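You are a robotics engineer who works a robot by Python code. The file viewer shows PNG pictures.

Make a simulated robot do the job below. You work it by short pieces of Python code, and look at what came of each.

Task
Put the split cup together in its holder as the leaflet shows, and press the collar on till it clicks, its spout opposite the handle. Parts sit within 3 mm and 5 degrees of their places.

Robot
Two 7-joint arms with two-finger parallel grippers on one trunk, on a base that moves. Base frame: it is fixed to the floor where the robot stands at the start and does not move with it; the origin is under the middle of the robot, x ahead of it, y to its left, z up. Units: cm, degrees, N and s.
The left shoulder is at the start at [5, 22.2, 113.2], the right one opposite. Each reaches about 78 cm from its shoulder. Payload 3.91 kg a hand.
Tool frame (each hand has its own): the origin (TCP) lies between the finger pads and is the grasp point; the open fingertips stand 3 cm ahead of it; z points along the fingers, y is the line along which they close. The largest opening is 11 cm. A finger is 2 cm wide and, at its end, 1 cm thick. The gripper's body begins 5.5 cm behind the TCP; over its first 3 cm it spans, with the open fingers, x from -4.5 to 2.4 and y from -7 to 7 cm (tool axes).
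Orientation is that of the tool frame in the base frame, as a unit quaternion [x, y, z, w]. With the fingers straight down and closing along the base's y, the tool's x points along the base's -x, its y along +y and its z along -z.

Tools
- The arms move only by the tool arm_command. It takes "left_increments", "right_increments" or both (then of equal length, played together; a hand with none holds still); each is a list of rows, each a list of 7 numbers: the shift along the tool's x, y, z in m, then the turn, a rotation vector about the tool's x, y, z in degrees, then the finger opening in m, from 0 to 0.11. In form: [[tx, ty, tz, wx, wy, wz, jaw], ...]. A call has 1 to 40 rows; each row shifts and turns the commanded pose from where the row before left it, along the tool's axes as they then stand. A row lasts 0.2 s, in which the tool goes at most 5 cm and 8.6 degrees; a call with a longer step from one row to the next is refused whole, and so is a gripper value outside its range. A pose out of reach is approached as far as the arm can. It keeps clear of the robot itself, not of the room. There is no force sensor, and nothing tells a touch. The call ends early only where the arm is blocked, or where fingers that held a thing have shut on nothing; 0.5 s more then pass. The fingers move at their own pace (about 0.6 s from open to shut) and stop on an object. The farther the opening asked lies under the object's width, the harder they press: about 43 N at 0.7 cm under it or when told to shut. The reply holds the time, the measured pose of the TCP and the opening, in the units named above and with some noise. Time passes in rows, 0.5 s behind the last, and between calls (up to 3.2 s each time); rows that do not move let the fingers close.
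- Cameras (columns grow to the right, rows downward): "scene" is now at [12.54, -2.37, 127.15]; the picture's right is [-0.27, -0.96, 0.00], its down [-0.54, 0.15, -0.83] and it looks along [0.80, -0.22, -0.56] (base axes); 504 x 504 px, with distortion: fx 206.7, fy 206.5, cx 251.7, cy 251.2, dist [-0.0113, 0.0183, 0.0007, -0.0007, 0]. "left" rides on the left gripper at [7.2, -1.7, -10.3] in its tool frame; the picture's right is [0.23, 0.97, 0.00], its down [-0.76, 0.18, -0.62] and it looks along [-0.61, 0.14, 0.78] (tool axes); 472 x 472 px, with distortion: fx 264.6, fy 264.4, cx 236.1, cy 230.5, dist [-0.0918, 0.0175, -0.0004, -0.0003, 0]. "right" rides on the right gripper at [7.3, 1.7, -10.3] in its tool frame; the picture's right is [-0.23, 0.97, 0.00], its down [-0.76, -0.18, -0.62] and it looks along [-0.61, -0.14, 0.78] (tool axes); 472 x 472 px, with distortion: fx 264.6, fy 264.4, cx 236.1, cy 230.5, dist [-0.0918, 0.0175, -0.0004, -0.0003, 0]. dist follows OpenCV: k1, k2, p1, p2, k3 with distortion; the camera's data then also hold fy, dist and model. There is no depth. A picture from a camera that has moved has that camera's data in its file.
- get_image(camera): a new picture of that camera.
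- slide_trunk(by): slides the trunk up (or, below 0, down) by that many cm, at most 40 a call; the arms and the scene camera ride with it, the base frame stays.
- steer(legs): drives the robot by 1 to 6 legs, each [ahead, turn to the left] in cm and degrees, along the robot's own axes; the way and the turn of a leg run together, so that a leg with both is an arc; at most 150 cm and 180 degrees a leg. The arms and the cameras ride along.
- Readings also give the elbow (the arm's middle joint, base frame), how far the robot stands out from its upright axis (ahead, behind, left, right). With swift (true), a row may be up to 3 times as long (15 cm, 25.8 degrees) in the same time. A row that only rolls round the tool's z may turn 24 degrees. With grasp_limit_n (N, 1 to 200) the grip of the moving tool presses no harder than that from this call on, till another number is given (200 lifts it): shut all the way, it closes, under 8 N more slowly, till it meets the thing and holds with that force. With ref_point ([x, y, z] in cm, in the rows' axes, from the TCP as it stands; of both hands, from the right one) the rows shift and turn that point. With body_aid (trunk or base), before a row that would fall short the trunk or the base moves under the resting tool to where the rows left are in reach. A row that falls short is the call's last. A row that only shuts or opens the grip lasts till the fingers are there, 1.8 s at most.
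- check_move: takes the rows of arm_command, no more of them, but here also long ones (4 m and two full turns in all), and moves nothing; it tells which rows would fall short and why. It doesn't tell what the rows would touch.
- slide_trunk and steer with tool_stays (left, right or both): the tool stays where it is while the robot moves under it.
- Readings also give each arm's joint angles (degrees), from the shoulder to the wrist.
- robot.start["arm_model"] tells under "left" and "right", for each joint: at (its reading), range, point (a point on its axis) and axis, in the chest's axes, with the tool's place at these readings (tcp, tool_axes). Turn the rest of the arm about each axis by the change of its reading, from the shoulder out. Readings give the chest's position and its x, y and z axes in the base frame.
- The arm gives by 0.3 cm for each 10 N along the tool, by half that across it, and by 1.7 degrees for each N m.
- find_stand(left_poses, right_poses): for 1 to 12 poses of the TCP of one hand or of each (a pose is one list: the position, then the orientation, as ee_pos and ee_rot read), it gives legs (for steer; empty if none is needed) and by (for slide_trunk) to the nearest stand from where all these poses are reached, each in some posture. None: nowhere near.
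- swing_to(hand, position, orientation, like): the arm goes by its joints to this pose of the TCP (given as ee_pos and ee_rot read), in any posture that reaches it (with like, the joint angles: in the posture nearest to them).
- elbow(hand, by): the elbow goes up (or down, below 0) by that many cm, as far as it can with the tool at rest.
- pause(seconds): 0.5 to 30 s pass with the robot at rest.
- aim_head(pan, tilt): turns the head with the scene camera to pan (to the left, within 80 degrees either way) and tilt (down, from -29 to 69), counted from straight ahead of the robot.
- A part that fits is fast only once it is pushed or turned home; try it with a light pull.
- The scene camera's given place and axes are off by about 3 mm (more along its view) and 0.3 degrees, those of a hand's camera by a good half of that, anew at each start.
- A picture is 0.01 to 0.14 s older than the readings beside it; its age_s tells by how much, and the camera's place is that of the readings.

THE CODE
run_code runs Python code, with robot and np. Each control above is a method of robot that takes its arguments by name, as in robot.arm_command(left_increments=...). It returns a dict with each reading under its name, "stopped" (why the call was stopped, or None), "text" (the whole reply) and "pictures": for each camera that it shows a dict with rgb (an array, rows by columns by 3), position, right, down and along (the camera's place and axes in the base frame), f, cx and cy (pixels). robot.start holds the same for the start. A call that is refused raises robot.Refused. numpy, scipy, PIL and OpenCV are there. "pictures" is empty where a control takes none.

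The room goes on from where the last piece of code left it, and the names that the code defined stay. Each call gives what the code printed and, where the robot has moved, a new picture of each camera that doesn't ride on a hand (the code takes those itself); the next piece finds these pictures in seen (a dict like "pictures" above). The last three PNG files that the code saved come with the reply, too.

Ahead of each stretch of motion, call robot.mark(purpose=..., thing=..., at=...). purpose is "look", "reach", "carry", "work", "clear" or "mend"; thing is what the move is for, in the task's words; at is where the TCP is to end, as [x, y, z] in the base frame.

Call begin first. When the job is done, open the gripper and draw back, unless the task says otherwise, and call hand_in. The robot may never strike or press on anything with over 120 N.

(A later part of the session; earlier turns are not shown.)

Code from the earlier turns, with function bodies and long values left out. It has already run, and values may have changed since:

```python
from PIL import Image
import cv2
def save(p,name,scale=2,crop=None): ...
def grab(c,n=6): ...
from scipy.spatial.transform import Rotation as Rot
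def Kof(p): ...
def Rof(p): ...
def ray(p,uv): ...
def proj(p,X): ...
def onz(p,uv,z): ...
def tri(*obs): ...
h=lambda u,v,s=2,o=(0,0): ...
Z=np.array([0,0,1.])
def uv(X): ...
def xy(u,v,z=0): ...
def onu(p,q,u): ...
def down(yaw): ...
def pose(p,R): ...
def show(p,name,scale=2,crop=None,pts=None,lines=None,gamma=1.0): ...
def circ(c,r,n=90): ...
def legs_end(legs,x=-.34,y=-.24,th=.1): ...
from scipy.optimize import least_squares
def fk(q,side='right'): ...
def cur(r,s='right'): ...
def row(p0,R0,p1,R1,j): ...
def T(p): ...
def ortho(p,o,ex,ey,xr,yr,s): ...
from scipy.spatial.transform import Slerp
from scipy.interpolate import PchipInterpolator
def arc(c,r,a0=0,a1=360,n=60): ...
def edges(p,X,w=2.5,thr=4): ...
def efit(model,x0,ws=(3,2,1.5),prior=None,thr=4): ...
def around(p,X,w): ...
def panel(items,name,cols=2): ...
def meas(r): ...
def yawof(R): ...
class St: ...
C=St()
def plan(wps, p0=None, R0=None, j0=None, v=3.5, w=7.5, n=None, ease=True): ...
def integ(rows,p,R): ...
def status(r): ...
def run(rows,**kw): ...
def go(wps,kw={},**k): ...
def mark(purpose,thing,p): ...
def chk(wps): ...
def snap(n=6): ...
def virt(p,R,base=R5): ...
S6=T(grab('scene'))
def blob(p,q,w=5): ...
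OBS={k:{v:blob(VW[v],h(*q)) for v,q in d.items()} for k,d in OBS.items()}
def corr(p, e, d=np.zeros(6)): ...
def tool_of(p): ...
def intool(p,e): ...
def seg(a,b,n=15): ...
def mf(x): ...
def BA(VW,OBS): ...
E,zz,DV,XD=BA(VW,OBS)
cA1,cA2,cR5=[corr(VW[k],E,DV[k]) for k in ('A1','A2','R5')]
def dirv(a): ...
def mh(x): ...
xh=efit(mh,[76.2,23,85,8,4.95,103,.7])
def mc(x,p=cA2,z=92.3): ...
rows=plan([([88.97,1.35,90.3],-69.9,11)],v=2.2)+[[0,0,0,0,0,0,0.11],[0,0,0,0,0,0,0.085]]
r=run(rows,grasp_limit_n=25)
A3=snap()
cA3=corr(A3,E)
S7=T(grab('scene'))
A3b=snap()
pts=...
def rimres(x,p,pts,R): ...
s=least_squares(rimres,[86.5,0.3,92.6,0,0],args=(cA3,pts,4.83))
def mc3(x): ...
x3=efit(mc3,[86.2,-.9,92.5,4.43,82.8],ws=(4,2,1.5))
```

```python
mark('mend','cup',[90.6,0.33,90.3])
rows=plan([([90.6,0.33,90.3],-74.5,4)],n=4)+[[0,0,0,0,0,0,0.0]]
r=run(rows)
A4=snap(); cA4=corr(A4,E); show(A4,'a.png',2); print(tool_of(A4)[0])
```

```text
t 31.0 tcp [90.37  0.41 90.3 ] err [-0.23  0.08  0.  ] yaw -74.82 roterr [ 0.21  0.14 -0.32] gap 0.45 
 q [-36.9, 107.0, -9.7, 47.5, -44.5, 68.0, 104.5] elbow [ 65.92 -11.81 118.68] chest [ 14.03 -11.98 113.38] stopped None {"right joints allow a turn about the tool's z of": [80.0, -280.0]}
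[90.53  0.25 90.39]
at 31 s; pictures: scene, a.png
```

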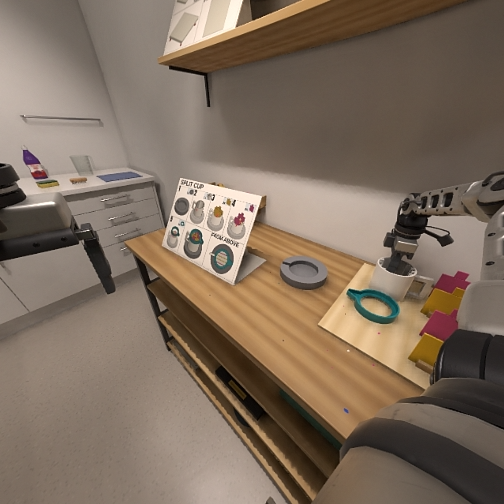

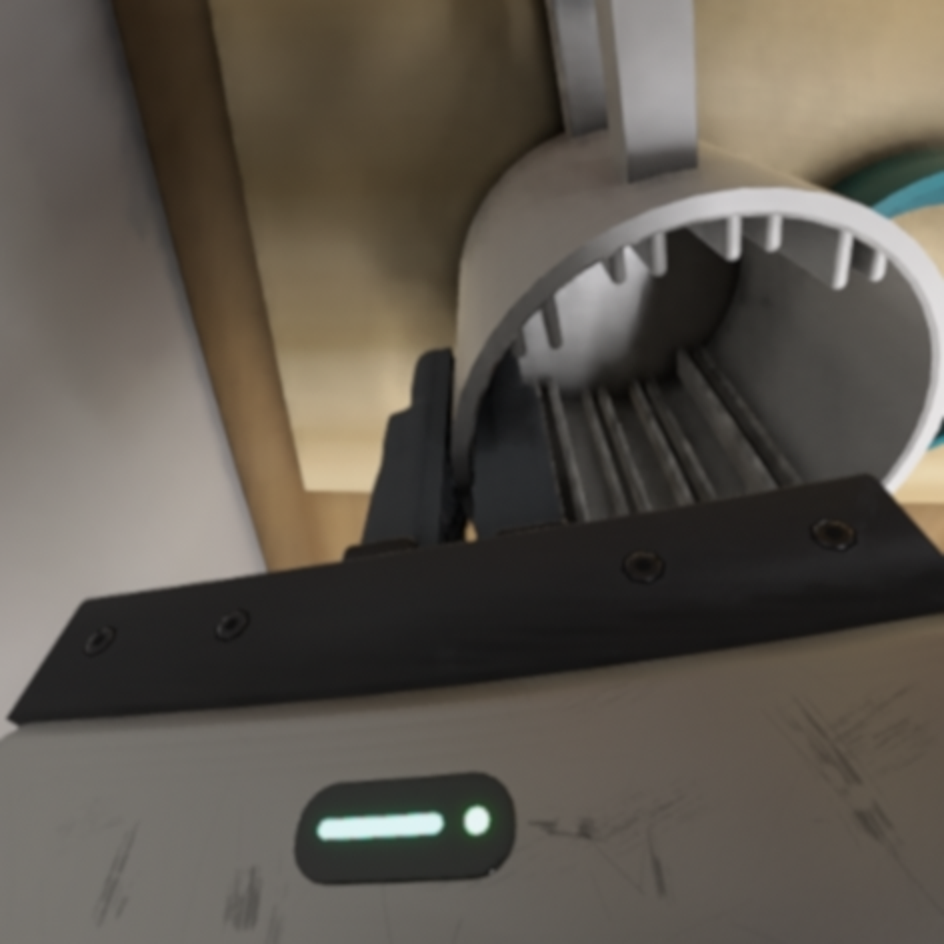

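```python
def plan(wps,p0=None,R0=None,j0=None,v=3.5,w=7.5,n=None,ease=True,off=(0,0,0)):
    off=np.array(off,float)
    Rs=[C.R if R0 is None else R0]+[down(a[1]) if np.isscalar(a[1]) else a[1] for a in wps]
    ps=[(C.p if p0 is None else p0)+Rs[0]@off]+[np.array(a[0],float) for a in wps]
    js=[C.j if j0 is None else j0]+[a[2] for a in wps]
    d=[max(np.linalg.norm(ps[i+1]-ps[i])/(wps[i][3] if len(wps[i])>3 else v),np.degrees(Rot.from_matrix(Rs[i].T@Rs[i+1]).magnitude())/w,1e-3) for i in range(len(wps))]
    s=np.r_[0,np.cumsum(d)]; fp=PchipInterpolator(s,np.array(ps)); fr=Slerp(s,Rot.from_matrix(np.array(Rs)))
    N=n or max(1,int(np.ceil(s[-1]+(1.5 if ease else 0))))
    while True:
        wt=np.ones(N)
        if ease and N>=3: wt[0]=wt[-1]=.4
        if ease and N>=6: wt[1]=wt[-2]=.75
        t=np.clip(np.r_[0,np.cumsum(wt)]/wt.sum()*s[-1],0,s[-1]); RR=fr(t).as_matrix(); Pp=fp(t)-RR@off; J=np.round(np.interp(t,s,js),3)
        rows=[row(Pp[i],RR[i],Pp[i+1],RR[i+1],J[i+1]) for i in range(N)]; a=np.array(rows)
        if np.linalg.norm(a[:,:3],axis=1).max()<.049 and np.linalg.norm(a[:,3:6],axis=1).max()<8.55: return rows
        N+=1
off=np.array([0,4.57,0]); c0=C.p+C.R@off; print(c0)
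HC=np.array([xh[0],xh[1],0]); HY=xh[5]
mark('carry','cup',HC+Z*90.5-down(HY)@off)
r=go([(c0+[0,.5,4.5],-74,0,2),([81,11.5,97],16,0),(HC+Z*94.3,HY,0)],off=off,w=8.3)
A5=snap(); cA5=corr(A5,E); S8=T(grab('scene')); print(tool_of(A5)[0]-C.p)
def holder_lines(x):
    c=x[:3]; d=dirv(x[5]); n=dirv(x[5]+90)
    return [arc(c,x[3]),arc(c,x[4])]+[seg(c+4.9*d+s*x[6]*n,c+8*d+s*x[6]*n) for s in (1,-1)]
show(cA5,'a.png',2,lines=holder_lines(xh)); show(S8,'b.png',7,(250,190,350,310))
```

```text
[86.2  -0.89 90.3 ]
t 36.6 tcp [71.82 21.93 94.16] err [-0.21  0.03 -0.14] yaw 105.82 roterr [ 0.36 -0.07  0.12] gap 0.49 
 q [-48.4, 122.7, 22.6, 75.5, -59.8, 68.0, -29.2] elbow [ 64.09  -4.38 122.81] chest [ 14.05 -11.96 113.34] stopped None {"right joints allow a turn about the tool's z of": [220.0, -140.0]}
[-0.04 -0.04  0.1 ]
at 37 s; pictures: scene, a.png, b.png
```

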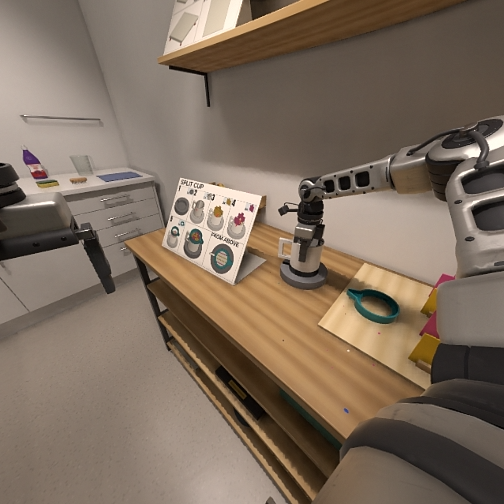

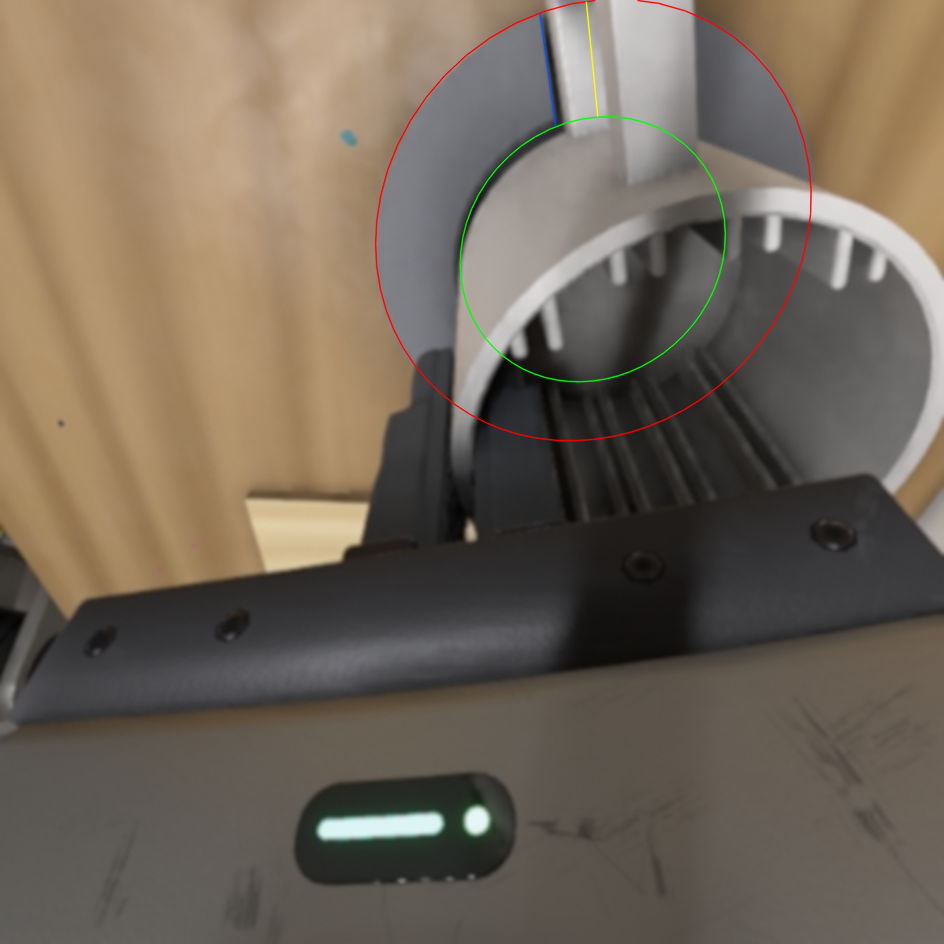

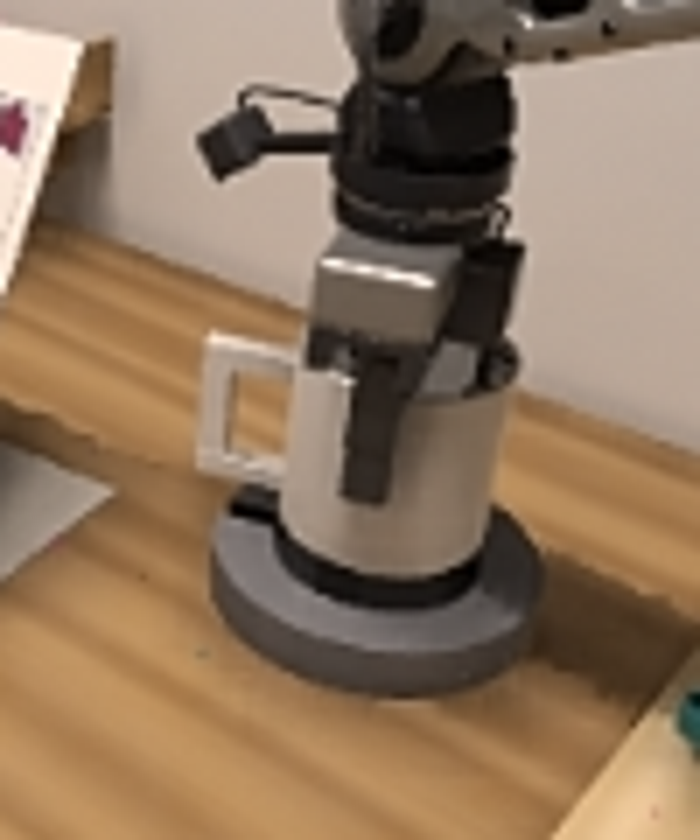

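```python
def mcup(x,ps):
    # x: centre u,v,ztop, Rin, zbot, yaw, half width, z upper bar, z lower bar
    c=x[:3]; d=dirv(x[5]); n=dirv(x[5]+90); a=x[5]; L=[]
    for p in ps:
        L+=[(p,arc(c,RC,a-135,a+70,70)),(p,arc(c,x[3],a-130,a-50,30)),(p,arc([c[0],c[1],x[4]],RC,a+12,a+70,25))]
        b=np.array([c[0],c[1],x[7]]); L+=[(p,seg(b+5.1*d+s*x[6]*n,b+7.3*d+s*x[6]*n)) for s in (1,-1)]
        b=np.array([c[0],c[1],x[8]]); L+=[(p,seg(b+5.1*d+x[6]*n,b+7.6*d+x[6]*n))]
    return L
RC=4.8
q4=dict(cA5); q4['rgb']=A4['rgb']; q4.pop('sm',None)
x5=efit(lambda x:mcup(x,[cA5,q4]),[76.4,23.1,96.65,4.42,87,105.7,.57,95.2,88],ws=(4,3,2,1.5),thr=2)
def mh5(x):
    c=np.array([x[0],x[1],xh[2]]); d=dirv(x[2]); n=dirv(x[2]+90); a=x[2]
    return [(cA5,arc(c,x[3],a+10,a+110)),(cA5,arc(c,x[3],a-85,a-25,30)),(cA5,arc(c,x[4],a+15,a+65,20)),(cA5,seg(c+5.3*d+xh[6]*n,c+7.6*d+xh[6]*n))]
h5=efit(mh5,[xh[0],xh[1],xh[5],8.04,4.93])
show(cA5,'a.png',3.4,(170,0,472,270),lines=[X for p,X in mcup(x5,[cA5])]+[X for p,X in mh5(h5)])
im=ortho(cA5,x5[:3]-Z*.3,dirv(x5[5]-90),dirv(x5[5]),(-6,6),(-2,9),80)
for yy in (-2.7,-.9,.9,2.7):
    for s in (-.31,.31): cv2.line(im,(int(480+80*(yy+s)),330),(int(480+80*(yy+s)),560),(255,0,0),1)
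Image.fromarray(im).save('b.png')
print(Rot.from_matrix(tool_of(A5)[1]@C.R.T).as_rotvec(degrees=True))
```

```text
fit [76.413, 23.282, 96.61, 4.331, 86.769, 99.914, 0.74, 92.433, 82.339] n 235 mad 0.3
fit [76.505, 23.051, 105.885, 8.116, 4.825] n 111 mad 0.107
[0.25 0.02 0.09]
at 37 s; pictures: a.png, b.png
```

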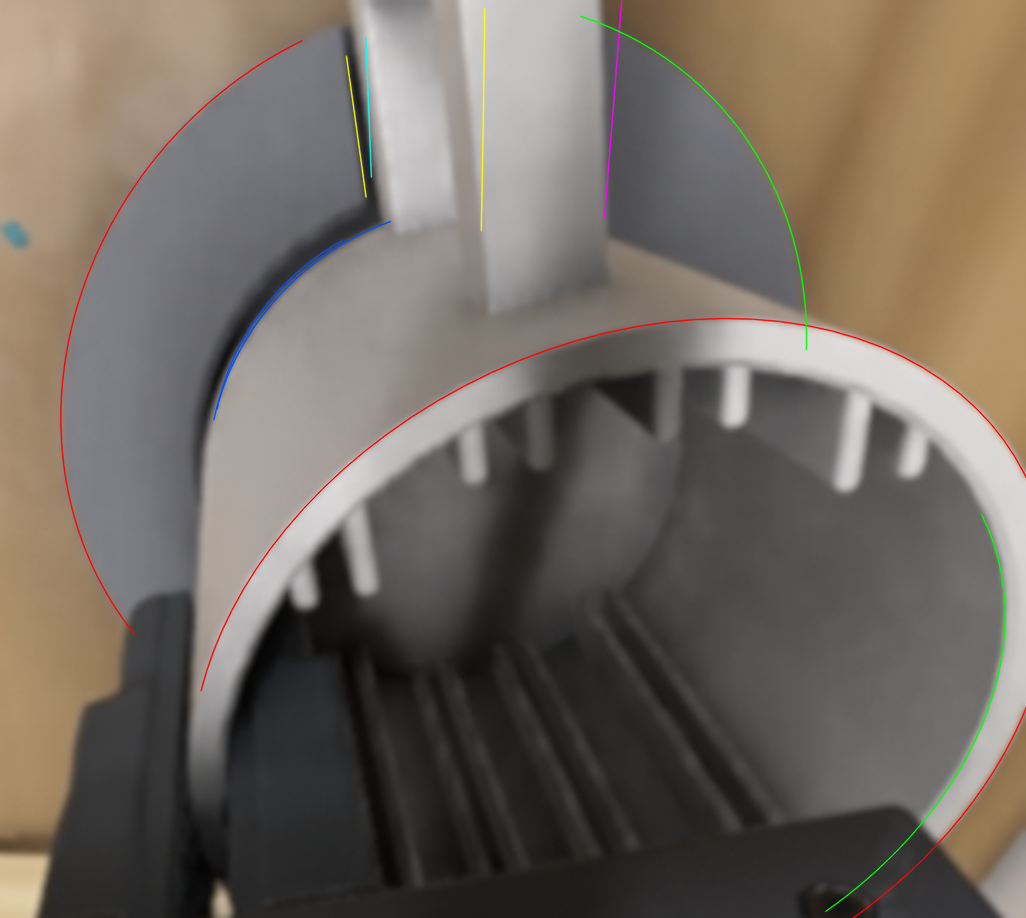

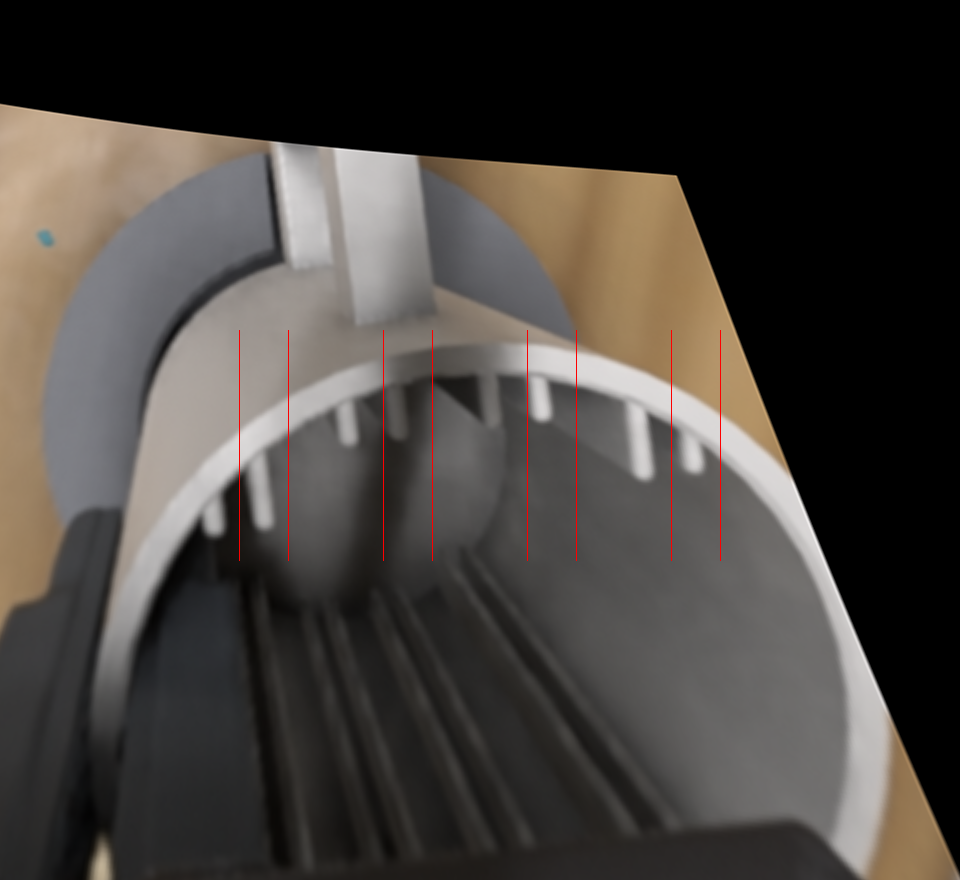

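```python
h5=efit(mh5,[xh[0],xh[1],xh[5],8.04,4.93],ws=(1.2,1),prior=lambda x:[(x[3]-8.04)*1000])
fl=efit(lambda x:[(cA1,arc([xh[0],xh[1],x[0]],x[1],50,88,15)),(cA1,arc([xh[0],xh[1],x[0]],x[1],-20,10,15)),(cR5,arc([xh[0],xh[1],x[0]],x[1],-50,10,15))],[82.9,4.9],ws=(2,1.5),thr=2,prior=lambda x:[(x[1]-4.93)*100])
c=C.p+C.R@off
mark('carry','cup',C.p-Z*4)
r=go([(c+[.04,-.15,-1.5],HY-1.4,0)],off=off,n=4)
A6=snap(); cA6=corr(A6,E); print(tool_of(A6)[0]-C.p)
def mh6(x,p=cA6):
    c=np.array([x[0],x[1],xh[2]]); d=dirv(x[2]); n=dirv(x[2]+90); a=x[2]
    return [(p,arc(c,8.04,a+12,a+110)),(p,arc(c,8.04,a-80,a-35,30)),(p,arc(c,x[3],a+15,a+65,20)),(p,seg(c+5.3*d+xh[6]*n,c+7.6*d+xh[6]*n))]
h6=efit(mh6,[xh[0],xh[1],xh[5],4.93],ws=(1.5,1))
def carry_pt(X,pa,pb): return pb['position']+Rof(pb)@(Rof(pa).T@(np.array(X)-pa['position']))
cb=carry_pt([x5[0],x5[1],x5[4]],cA5,cA6); dd=carry_pt(np.array([x5[0],x5[1],x5[4]])+dirv(107.2),cA5,cA6)-cb; print(cb,np.degrees(np.arctan2(dd[1],dd[0])))
show(cA6,'a.png',5,(170,0,370,200))
```

```text
fit [76.464, 23.139, 105.761, 8.04, 5.011] n 108 mad 0.262
fit [83.331, 4.931] n 46 mad 0.099
t 37.8 tcp [71.97 21.92 92.75] err [-0.07  0.06 -0.05] yaw 104.04 roterr [ 0.11  0.2  -0.26] gap 0.49 
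 q [-50.5, 122.8, 22.5, 75.0, -59.3, 66.2, -28.1] elbow [ 63.83  -3.77 122.33] chest [ 14.05 -11.96 113.34] stopped None {"right joints allow a turn about the tool's z of": [220.0, -150.0]}
[-0.09 -0.01  0.05]
fit [76.274, 23.146, 111.979, 4.766] n 50 mad 0.128
[76.38 23.13 85.21] 105.45931706994142
at 38 s; pictures: scene, a.png
```

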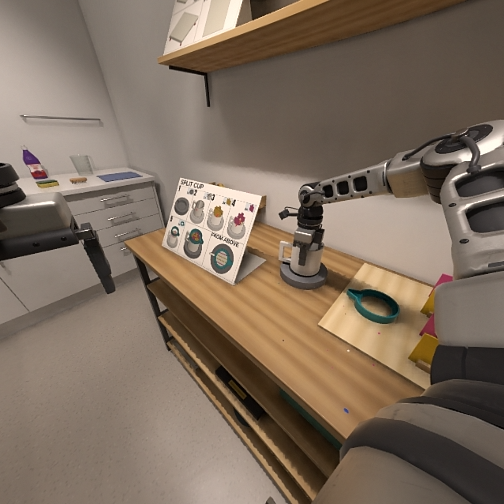

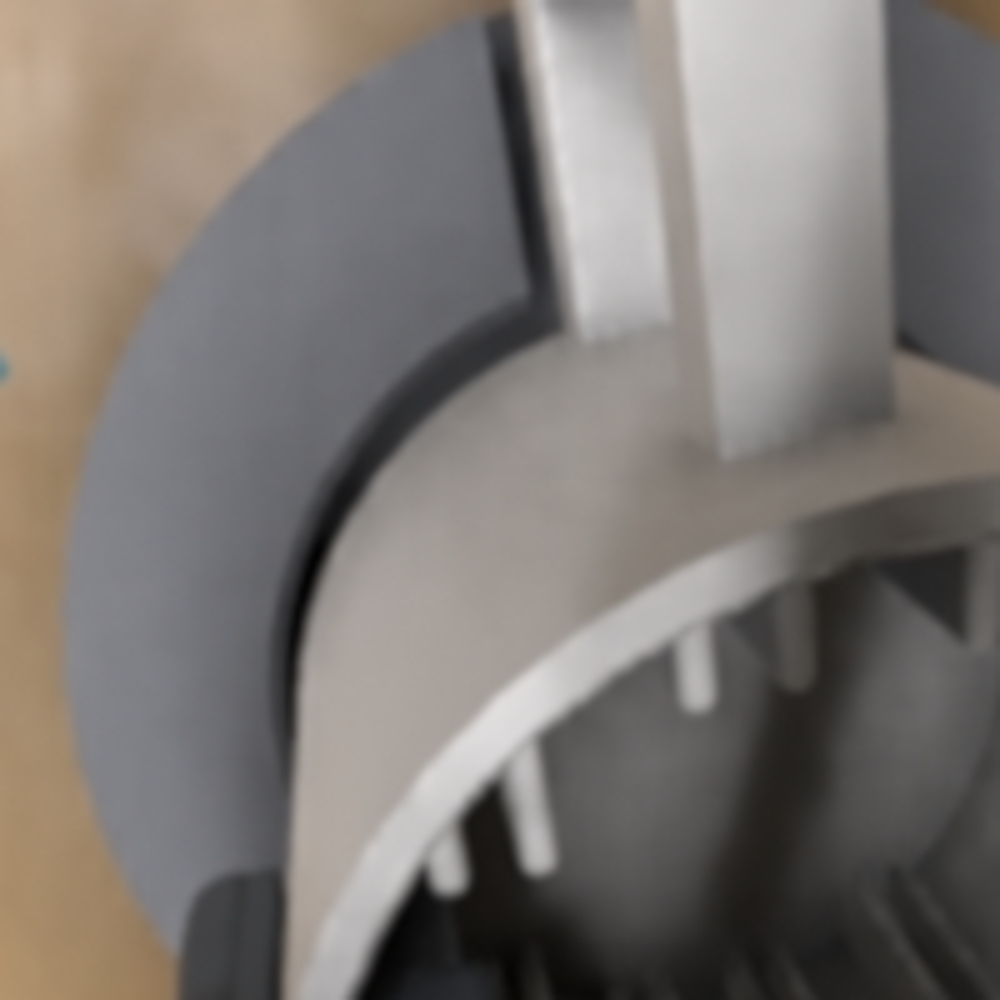

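```python
h6=efit(mh6,[xh[0],xh[1],xh[5],5.1],ws=(3.5,2.5,1.5))
cbf=efit(lambda x:[(cA6,arc([x[0],x[1],cb[2]],RC,120,178,25))],cb[:2],ws=(3,2))
show(cA6,'a.png',4,(160,0,420,230),lines=[X for p,X in mh6(h6)]+[arc(cb,RC),arc([*h6[:2],xh[2]],h6[3])],pts=[[*XD['tealT'],zz[0]]])
for p in (cA1,cA5,cA6): print(onz(p,blob(p,proj(p,[*XD['tealT'],zz[0]]),8),zz[0]))
```

```text
fit [76.278, 23.152, 102.996, 4.68] n 124 mad 0.193
fit [76.265, 23.016] n 25 mad 0.072
[67.15 26.8  81.7 ]
[67.04 26.65 81.7 ]
[66.93 26.7  81.7 ]
at 38 s; pictures: a.png
```

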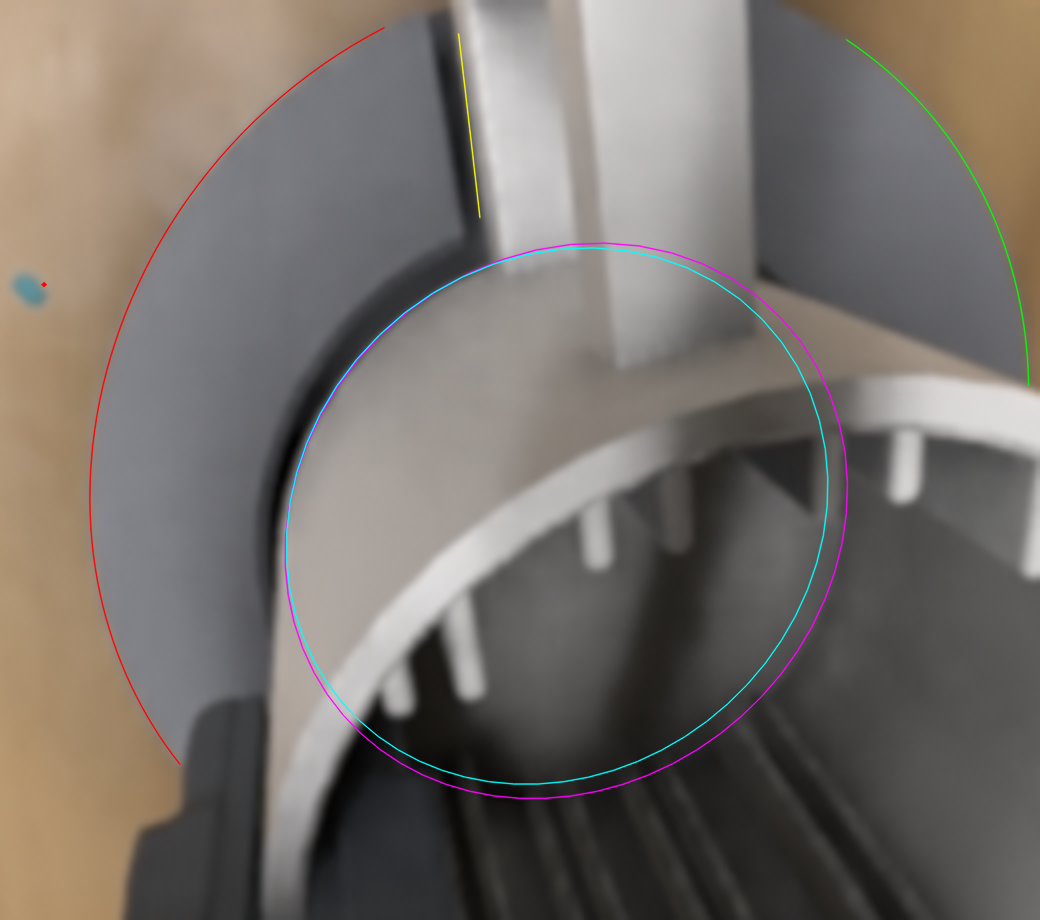

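```python
r=go([(C.p+[-.05,.03,-1.95],C.R,0)],n=5)
A7=snap(); cA7=corr(A7,E); print(tool_of(A7)[0]-C.p)
h7=efit(lambda x:[(cA7,arc(x,8.04,118,215)),(cA7,arc(x,8.04,25,70,30))],[76.3,23.15,84.9],ws=(5,3,1.5))
print(carry_pt([x5[0],x5[1],x5[4]],cA5,cA7))
def flow(pa,pb,box):
    x0,y0,x1,y1=box; g=lambda p:np.asarray(p['rgb'],np.float32).mean(2)[y0:y1,x0:x1]
    return cv2.findTransformECC(g(pa),g(pb),np.eye(2,3,dtype=np.float32),cv2.MOTION_TRANSLATION,(3,100,1e-6))[1][:,2]
print('slip',flow(A6,A7,(370,100,465,200)))
show(cA7,'a.png',4,(160,0,420,230))
```

```text
t 39.1 tcp [71.97 21.93 90.72] err [-0.02  0.04 -0.13] yaw 104.29 roterr [ 0.    0.   -0.02] gap 0.49 
 q [-53.8, 123.4, 22.7, 74.5, -59.0, 63.5, -28.3] elbow [ 63.92  -3.03 122.22] chest [ 14.05 -11.97 113.34] stopped None {"right joints allow a turn about the tool's z of": [220.0, -140.0]}
[ 0.04 -0.03 -0.08]
fit [76.397, 23.082, 84.853] n 89 mad 0.109
[76.49 23.11 83.14]
slip [-0.16 -0.17]
at 39 s; pictures: scene, a.png
```

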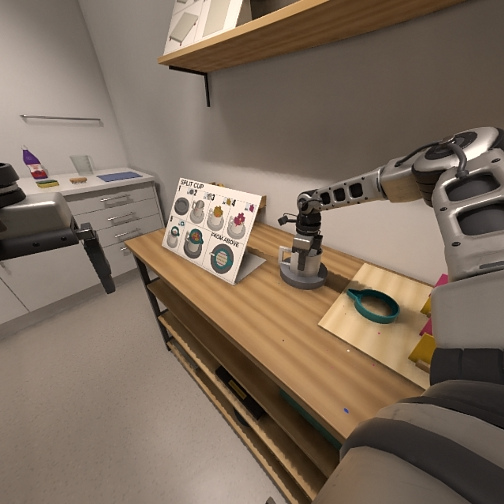

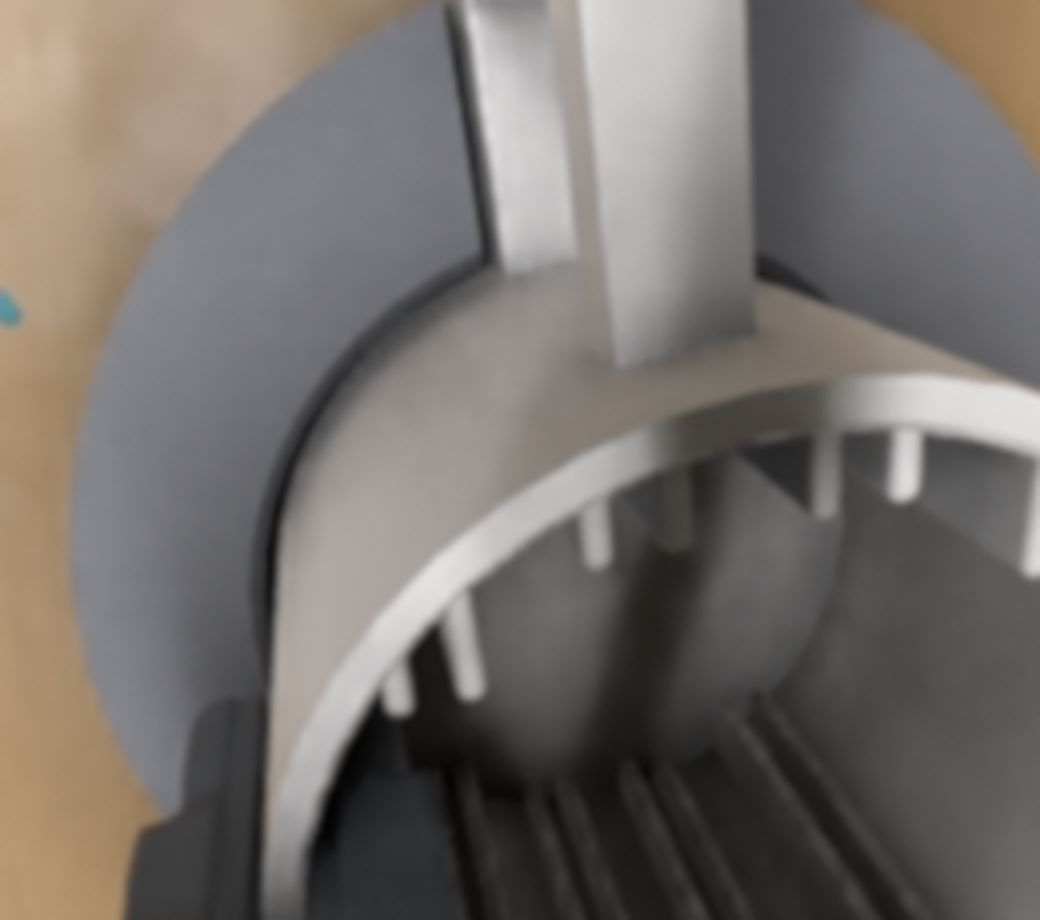

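```python
mark('clear','cup',C.p+Z*8)
rows=plan([(C.p-Z*.15,C.R,0)],n=1)+[[0,0,0,0,0,0,0.03]]
r=run(rows)
A8=snap(); print('drop',flow(A7,A8,(370,100,465,200)))
if r['right_finger_gap']>2.5:
    mark('reach','yellow divider',[65.4,-14.7,94.6])
    r=go([(C.p+Z*7.5,C.R,3,2.0),([69,5,100.5],97,3),([65.4,-14.7,98.5],90,3)],v=4)
    B1=snap(); cB1=corr(B1,E); S9=T(grab('scene'))
    show(cB1,'a.png',2); show(S9,'b.png',8,(255,220,350,305))
```

```text
t 39.8 tcp [71.96 21.93 90.74] err [-0.03  0.03  0.04] yaw 104.29 roterr [ 0.    0.   -0.02] gap 2.98 
 q [-54.1, 123.4, 22.8, 74.4, -58.9, 63.4, -28.4] elbow [ 63.96  -2.92 121.67] chest [ 14.03 -11.98 113.34] stopped None {"right joints allow a turn about the tool's z of": [220.0, -140.0]}
drop [-2.47 -0.98]
t 44.0 tcp [ 65.05 -14.64  98.66] err [-0.35  0.06  0.16] yaw 89.90 roterr [ 0.18 -0.14 -0.1 ] gap 2.98 
 q [77.1, 146.9, -78.3, 129.0, -78.8, 86.6, -29.8] elbow [ 49.21 -38.81 118.92] chest [ 14.11 -11.96 113.18] stopped None {"right joints allow a turn about the tool's z of": [200.0, -140.0]}
at 44 s; pictures: scene, a.png, b.png
```

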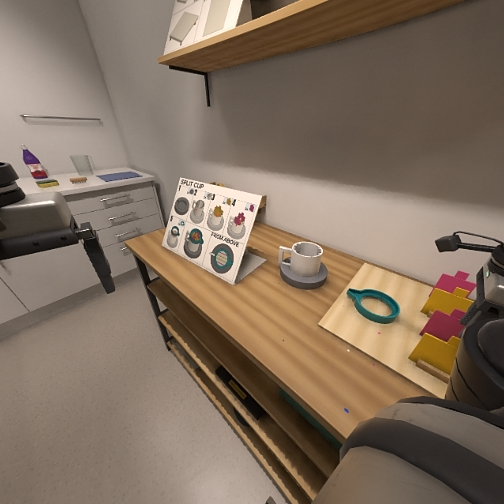

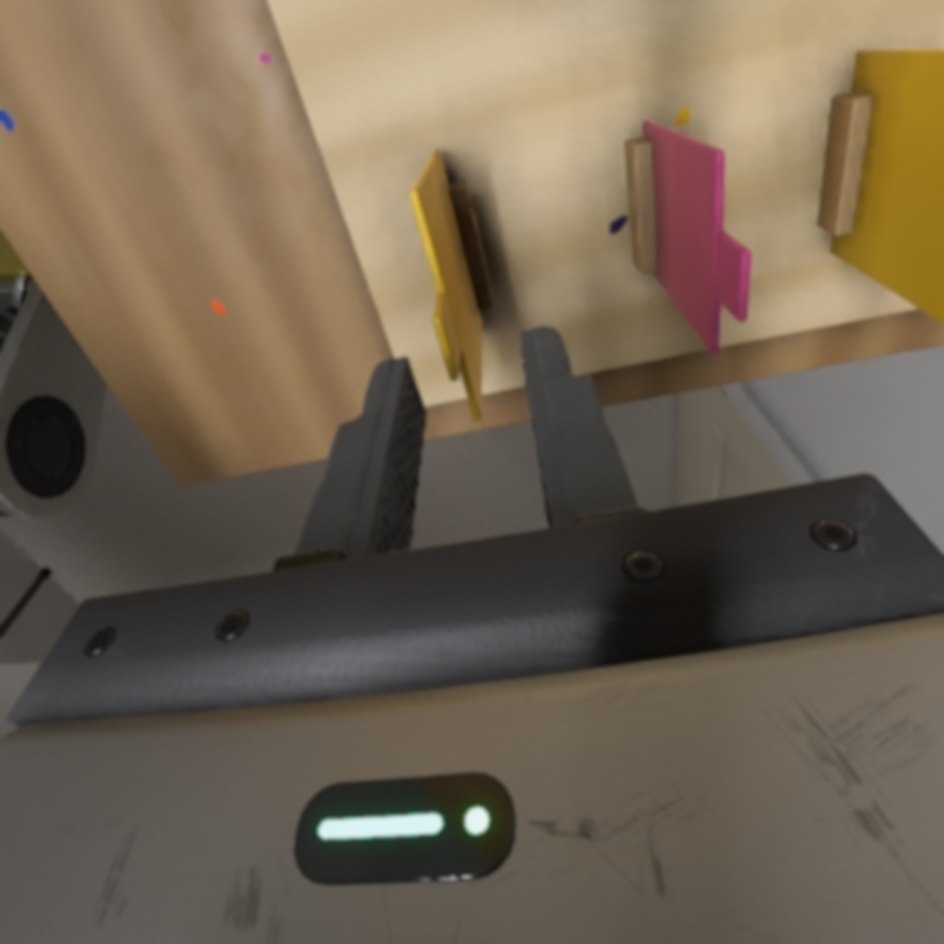

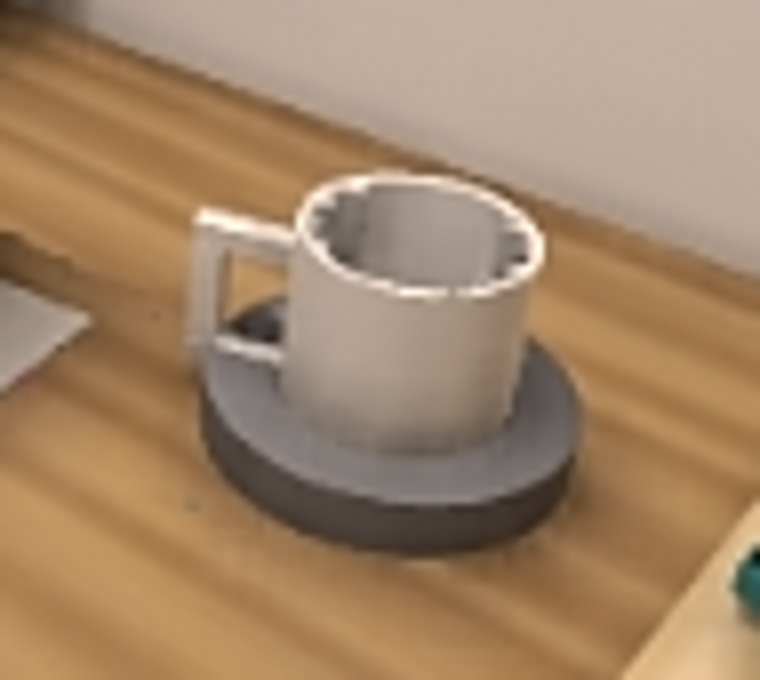

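```python
panel([dict(p=cB1,scale=6,crop=(180,65,260,220),gamma=.7),dict(p=cB1,scale=6,crop=(300,45,385,200),gamma=.8)],'a.png')
show(cB1,'b.png',6,(140,150,330,290),gamma=.6)
print(tool_of(B1)[0]-C.p)
for k in ['pinkT']: print(XD[k],onz(cB1,blob(cB1,h(265,58)),zz[0]))
print(onz(cA1,OBS['yelB']['A1'],zz[1]),onz(cB1,blob(cB1,h(683,116),7),zz[1]))
chk([([65.4,-14.7,94.5],90),([65.4,-14.7,100],90),([76,23,106],105)])
```

```text
[-0.2  -0.06  0.21]
[58.63 -5.56] [58.37 -5.25 81.7 ]
[ 75.54 -11.58  82.82] [ 75.32 -11.43  82.82]
every row is in reach
at 44 s; pictures: scene, a.png, b.png
```

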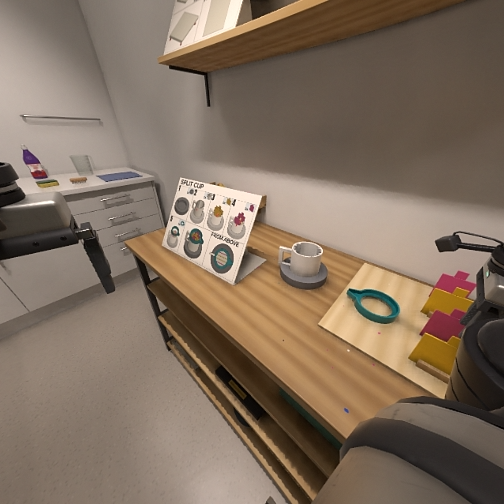

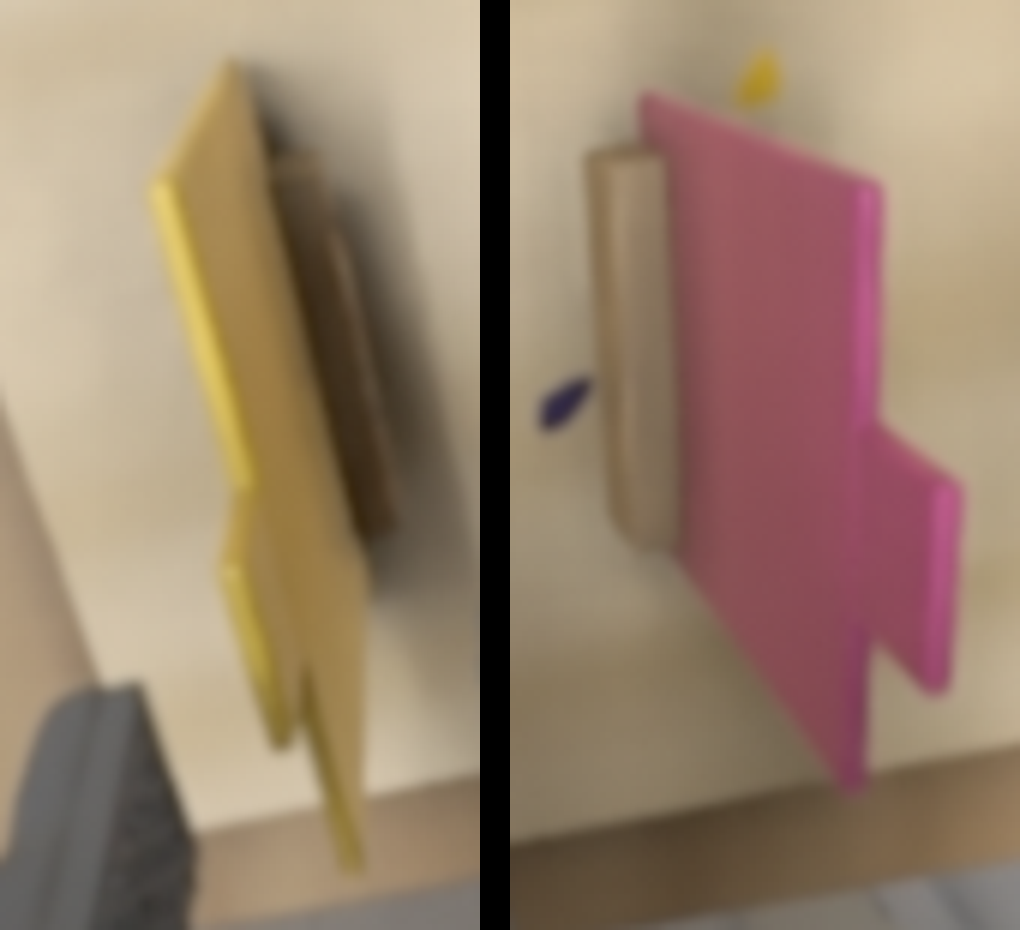

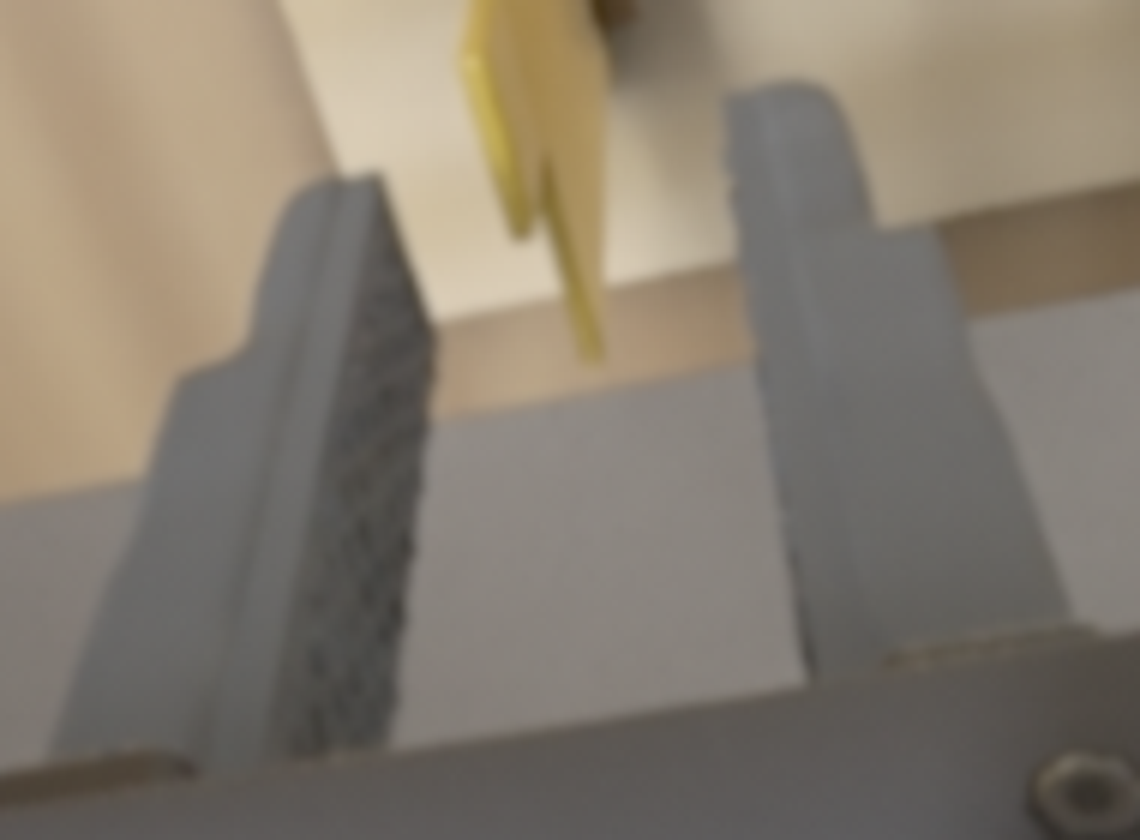

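```python
TC=intool(B1,E)
def onx(p,q,x): d=ray(p,q); return p['position']+d*(x-p['position'][0])/d[0]
ob=(140,150)
for nm,q in [('tip in L',(381,172)),('step in L',(247,350)),('step out L',(178,380)),('tip in R',(725,95)),('step in R',(876,228)),('step out R',(937,222)),('top R',(1070,620)),('top in R',(806,680))]: print(nm,onx(TC,h(*q,6,ob),1.0))
def plate_pts(c,yaw,lean,W,H,tw,th):
    d=dirv(yaw); up=Rot.from_rotvec(d*lean,degrees=True).apply(Z); c=np.array(c,float)
    # near bottom, near top, tab base near, tab top near, tab top far, tab base far, far top, far bottom
    return np.array([c+a*d+b*up for a,b in [(W/2,0),(W/2,H),(tw/2,H),(tw/2,H+th),(-tw/2,H+th),(-tw/2,H),(-W/2,H),(-W/2,0)]])
oy=(180,65);op=(300,45)
qy={0:(232,60),1:(161,182),2:(245,488),3:(231,566),4:(283,750),6:(353,874)}
qp={0:(648-510,92),1:(870-510,184),3:(947-510,485),4:(936-510,695),6:(853-510,797)}
def res(x):
    Y=plate_pts([x[0],x[1],82.82],x[2],x[3],x[4],x[10],x[11],x[12]);Pk=plate_pts([x[5],x[6],82.82],x[7],x[8],x[9],x[10],x[11],x[12])
    r=[proj(cB1,Y[k])-h(*q,6,oy) for k,q in qy.items()]+[proj(cB1,Pk[k])-h(*q,6,op) for k,q in qp.items()]
    r+=[[(x[4]-8.55)*20,x[3]*.3,x[8]*.3]]
    return np.concatenate(r)
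s=least_squares(res,[65,-14.6,90,0,8.6,74,-14.6,90,0,6.9,8.6,2.15,2.3]); print(s.x,s.fun)
Yp=plate_pts([s.x[0],s.x[1],82.82],s.x[2],s.x[3],s.x[4],*s.x[10:]); print(Yp); xpl=s.x
print(tool_of(B1)[0])
```

```text
tip in L [ 1.   -1.57  2.89]
step in L [ 1.   -2.4   0.23]
step out L [ 1.   -2.94 -0.01]
tip in R [1.   1.63 2.98]
step in R [1.   2.58 0.2 ]
step out R [1.   3.02 0.11]
top R [ 1.    2.98 -4.15]
top in R [ 1.    1.55 -4.27]
[ 64.65 -14.68  90.    -1.19   8.56  73.7  -14.63  90.12  -1.14   6.83
   8.95   2.15   2.19] [-0.17 -0.34  0.21  0.69  0.04 -0.45 -0.15 -0.02  0.08 -0.11 -0.07  0.05
 -0.19 -0.28  0.17  0.04  0.09  0.35 -0.25 -0.02  0.12 -0.24  0.2  -0.36
 -0.34]
[[ 64.65 -10.4   82.82]
 [ 64.46 -10.4   91.77]
 [ 64.46 -13.6   91.77]
 [ 64.42 -13.6   93.96]
 [ 64.42 -15.76  93.96]
 [ 64.46 -15.76  91.77]
 [ 64.46 -18.96  91.77]
 [ 64.65 -18.96  82.82]]
[ 65.2  -14.76  98.71]
at 44 s; pictures: none, as the robot has not moved
```

```python
tgt=np.array([64.72,-14.62,94.7])
mark('reach','yellow divider',tgt)
rows=plan([(tgt+[.15,0,2],90,3),(tgt,90,3)],v=1.6)+[[0,0,0,0,0,0,0.0]]
r=run(rows)
B2=snap(); cB2=corr(B2,E); print(tool_of(B2)[0]-C.p); show(cB2,'a.png',2)
```

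```text
t 46.3 tcp [ 64.68 -14.5   94.66] err [-0.04  0.12 -0.04] yaw 89.90 roterr [ 0.11 -0.23 -0.1 ] gap 0.23 
 q [78.6, 146.2, -87.3, 131.0, -85.3, 80.9, -28.1] elbow [ 49.4  -38.85 118.02] chest [ 13.97 -12.01 113.26] stopped None {"right joints allow a turn about the tool's z of": [200.0, -140.0]}
[0.05 0.03 0.06]
at 46 s; pictures: scene, a.png
```

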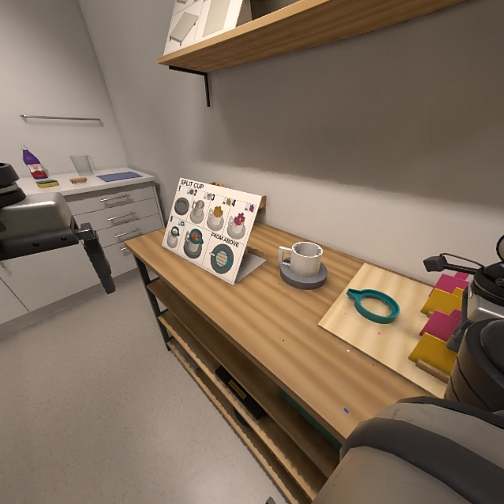

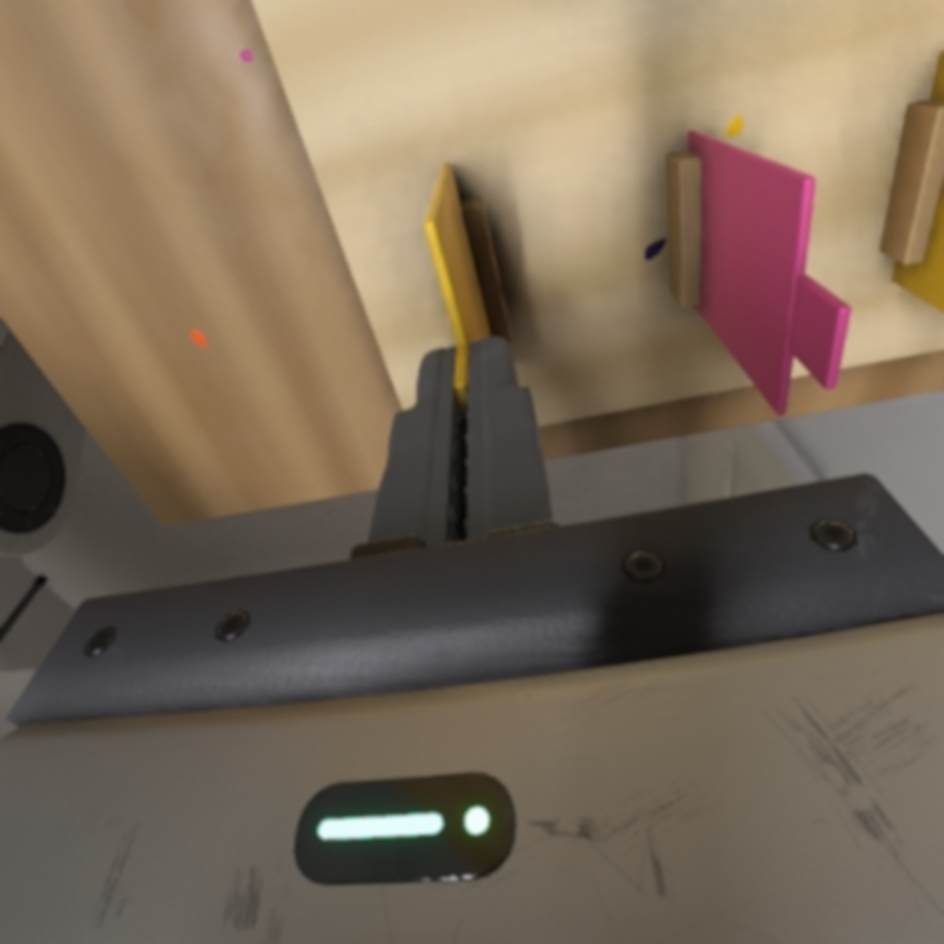

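```python
CC=np.array([76.40,23.12,0]); CY=105.6
def slot(y): return CC+y*dirv(CY-90)
mark('carry','yellow divider',slot(-.9)+Z*95.6)
r=go([(C.p+Z*3,90,0,1.6),([68,1,106],96,0),(slot(-.9)+[-1,-3.5,107.6],CY-1,0),(slot(-.9)+Z*106.2,CY,0,1.8)],v=3.8)
B3=snap(); cB3=corr(B3,E); print(tool_of(B3)[0]-C.p); show(cB3,'a.png',2); show(cB3,'b.png',7,(170,50,310,200))
```

```text
t 50.4 tcp [ 75.31  23.   105.88] err [-0.22  0.12 -0.32] yaw 105.50 roterr [ 0.01  0.26 -0.1 ] gap 0.23 
 q [93.8, 60.7, -69.1, 56.5, -102.1, 111.1, -34.4] elbow [ 64.57  -1.95 115.01] chest [ 13.96 -12.02 113.27] stopped None {"right joints allow a turn about the tool's z of": [200.0, -130.0]}
[-0.06  0.05 -0.11]
at 50 s; pictures: scene, a.png, b.png
```

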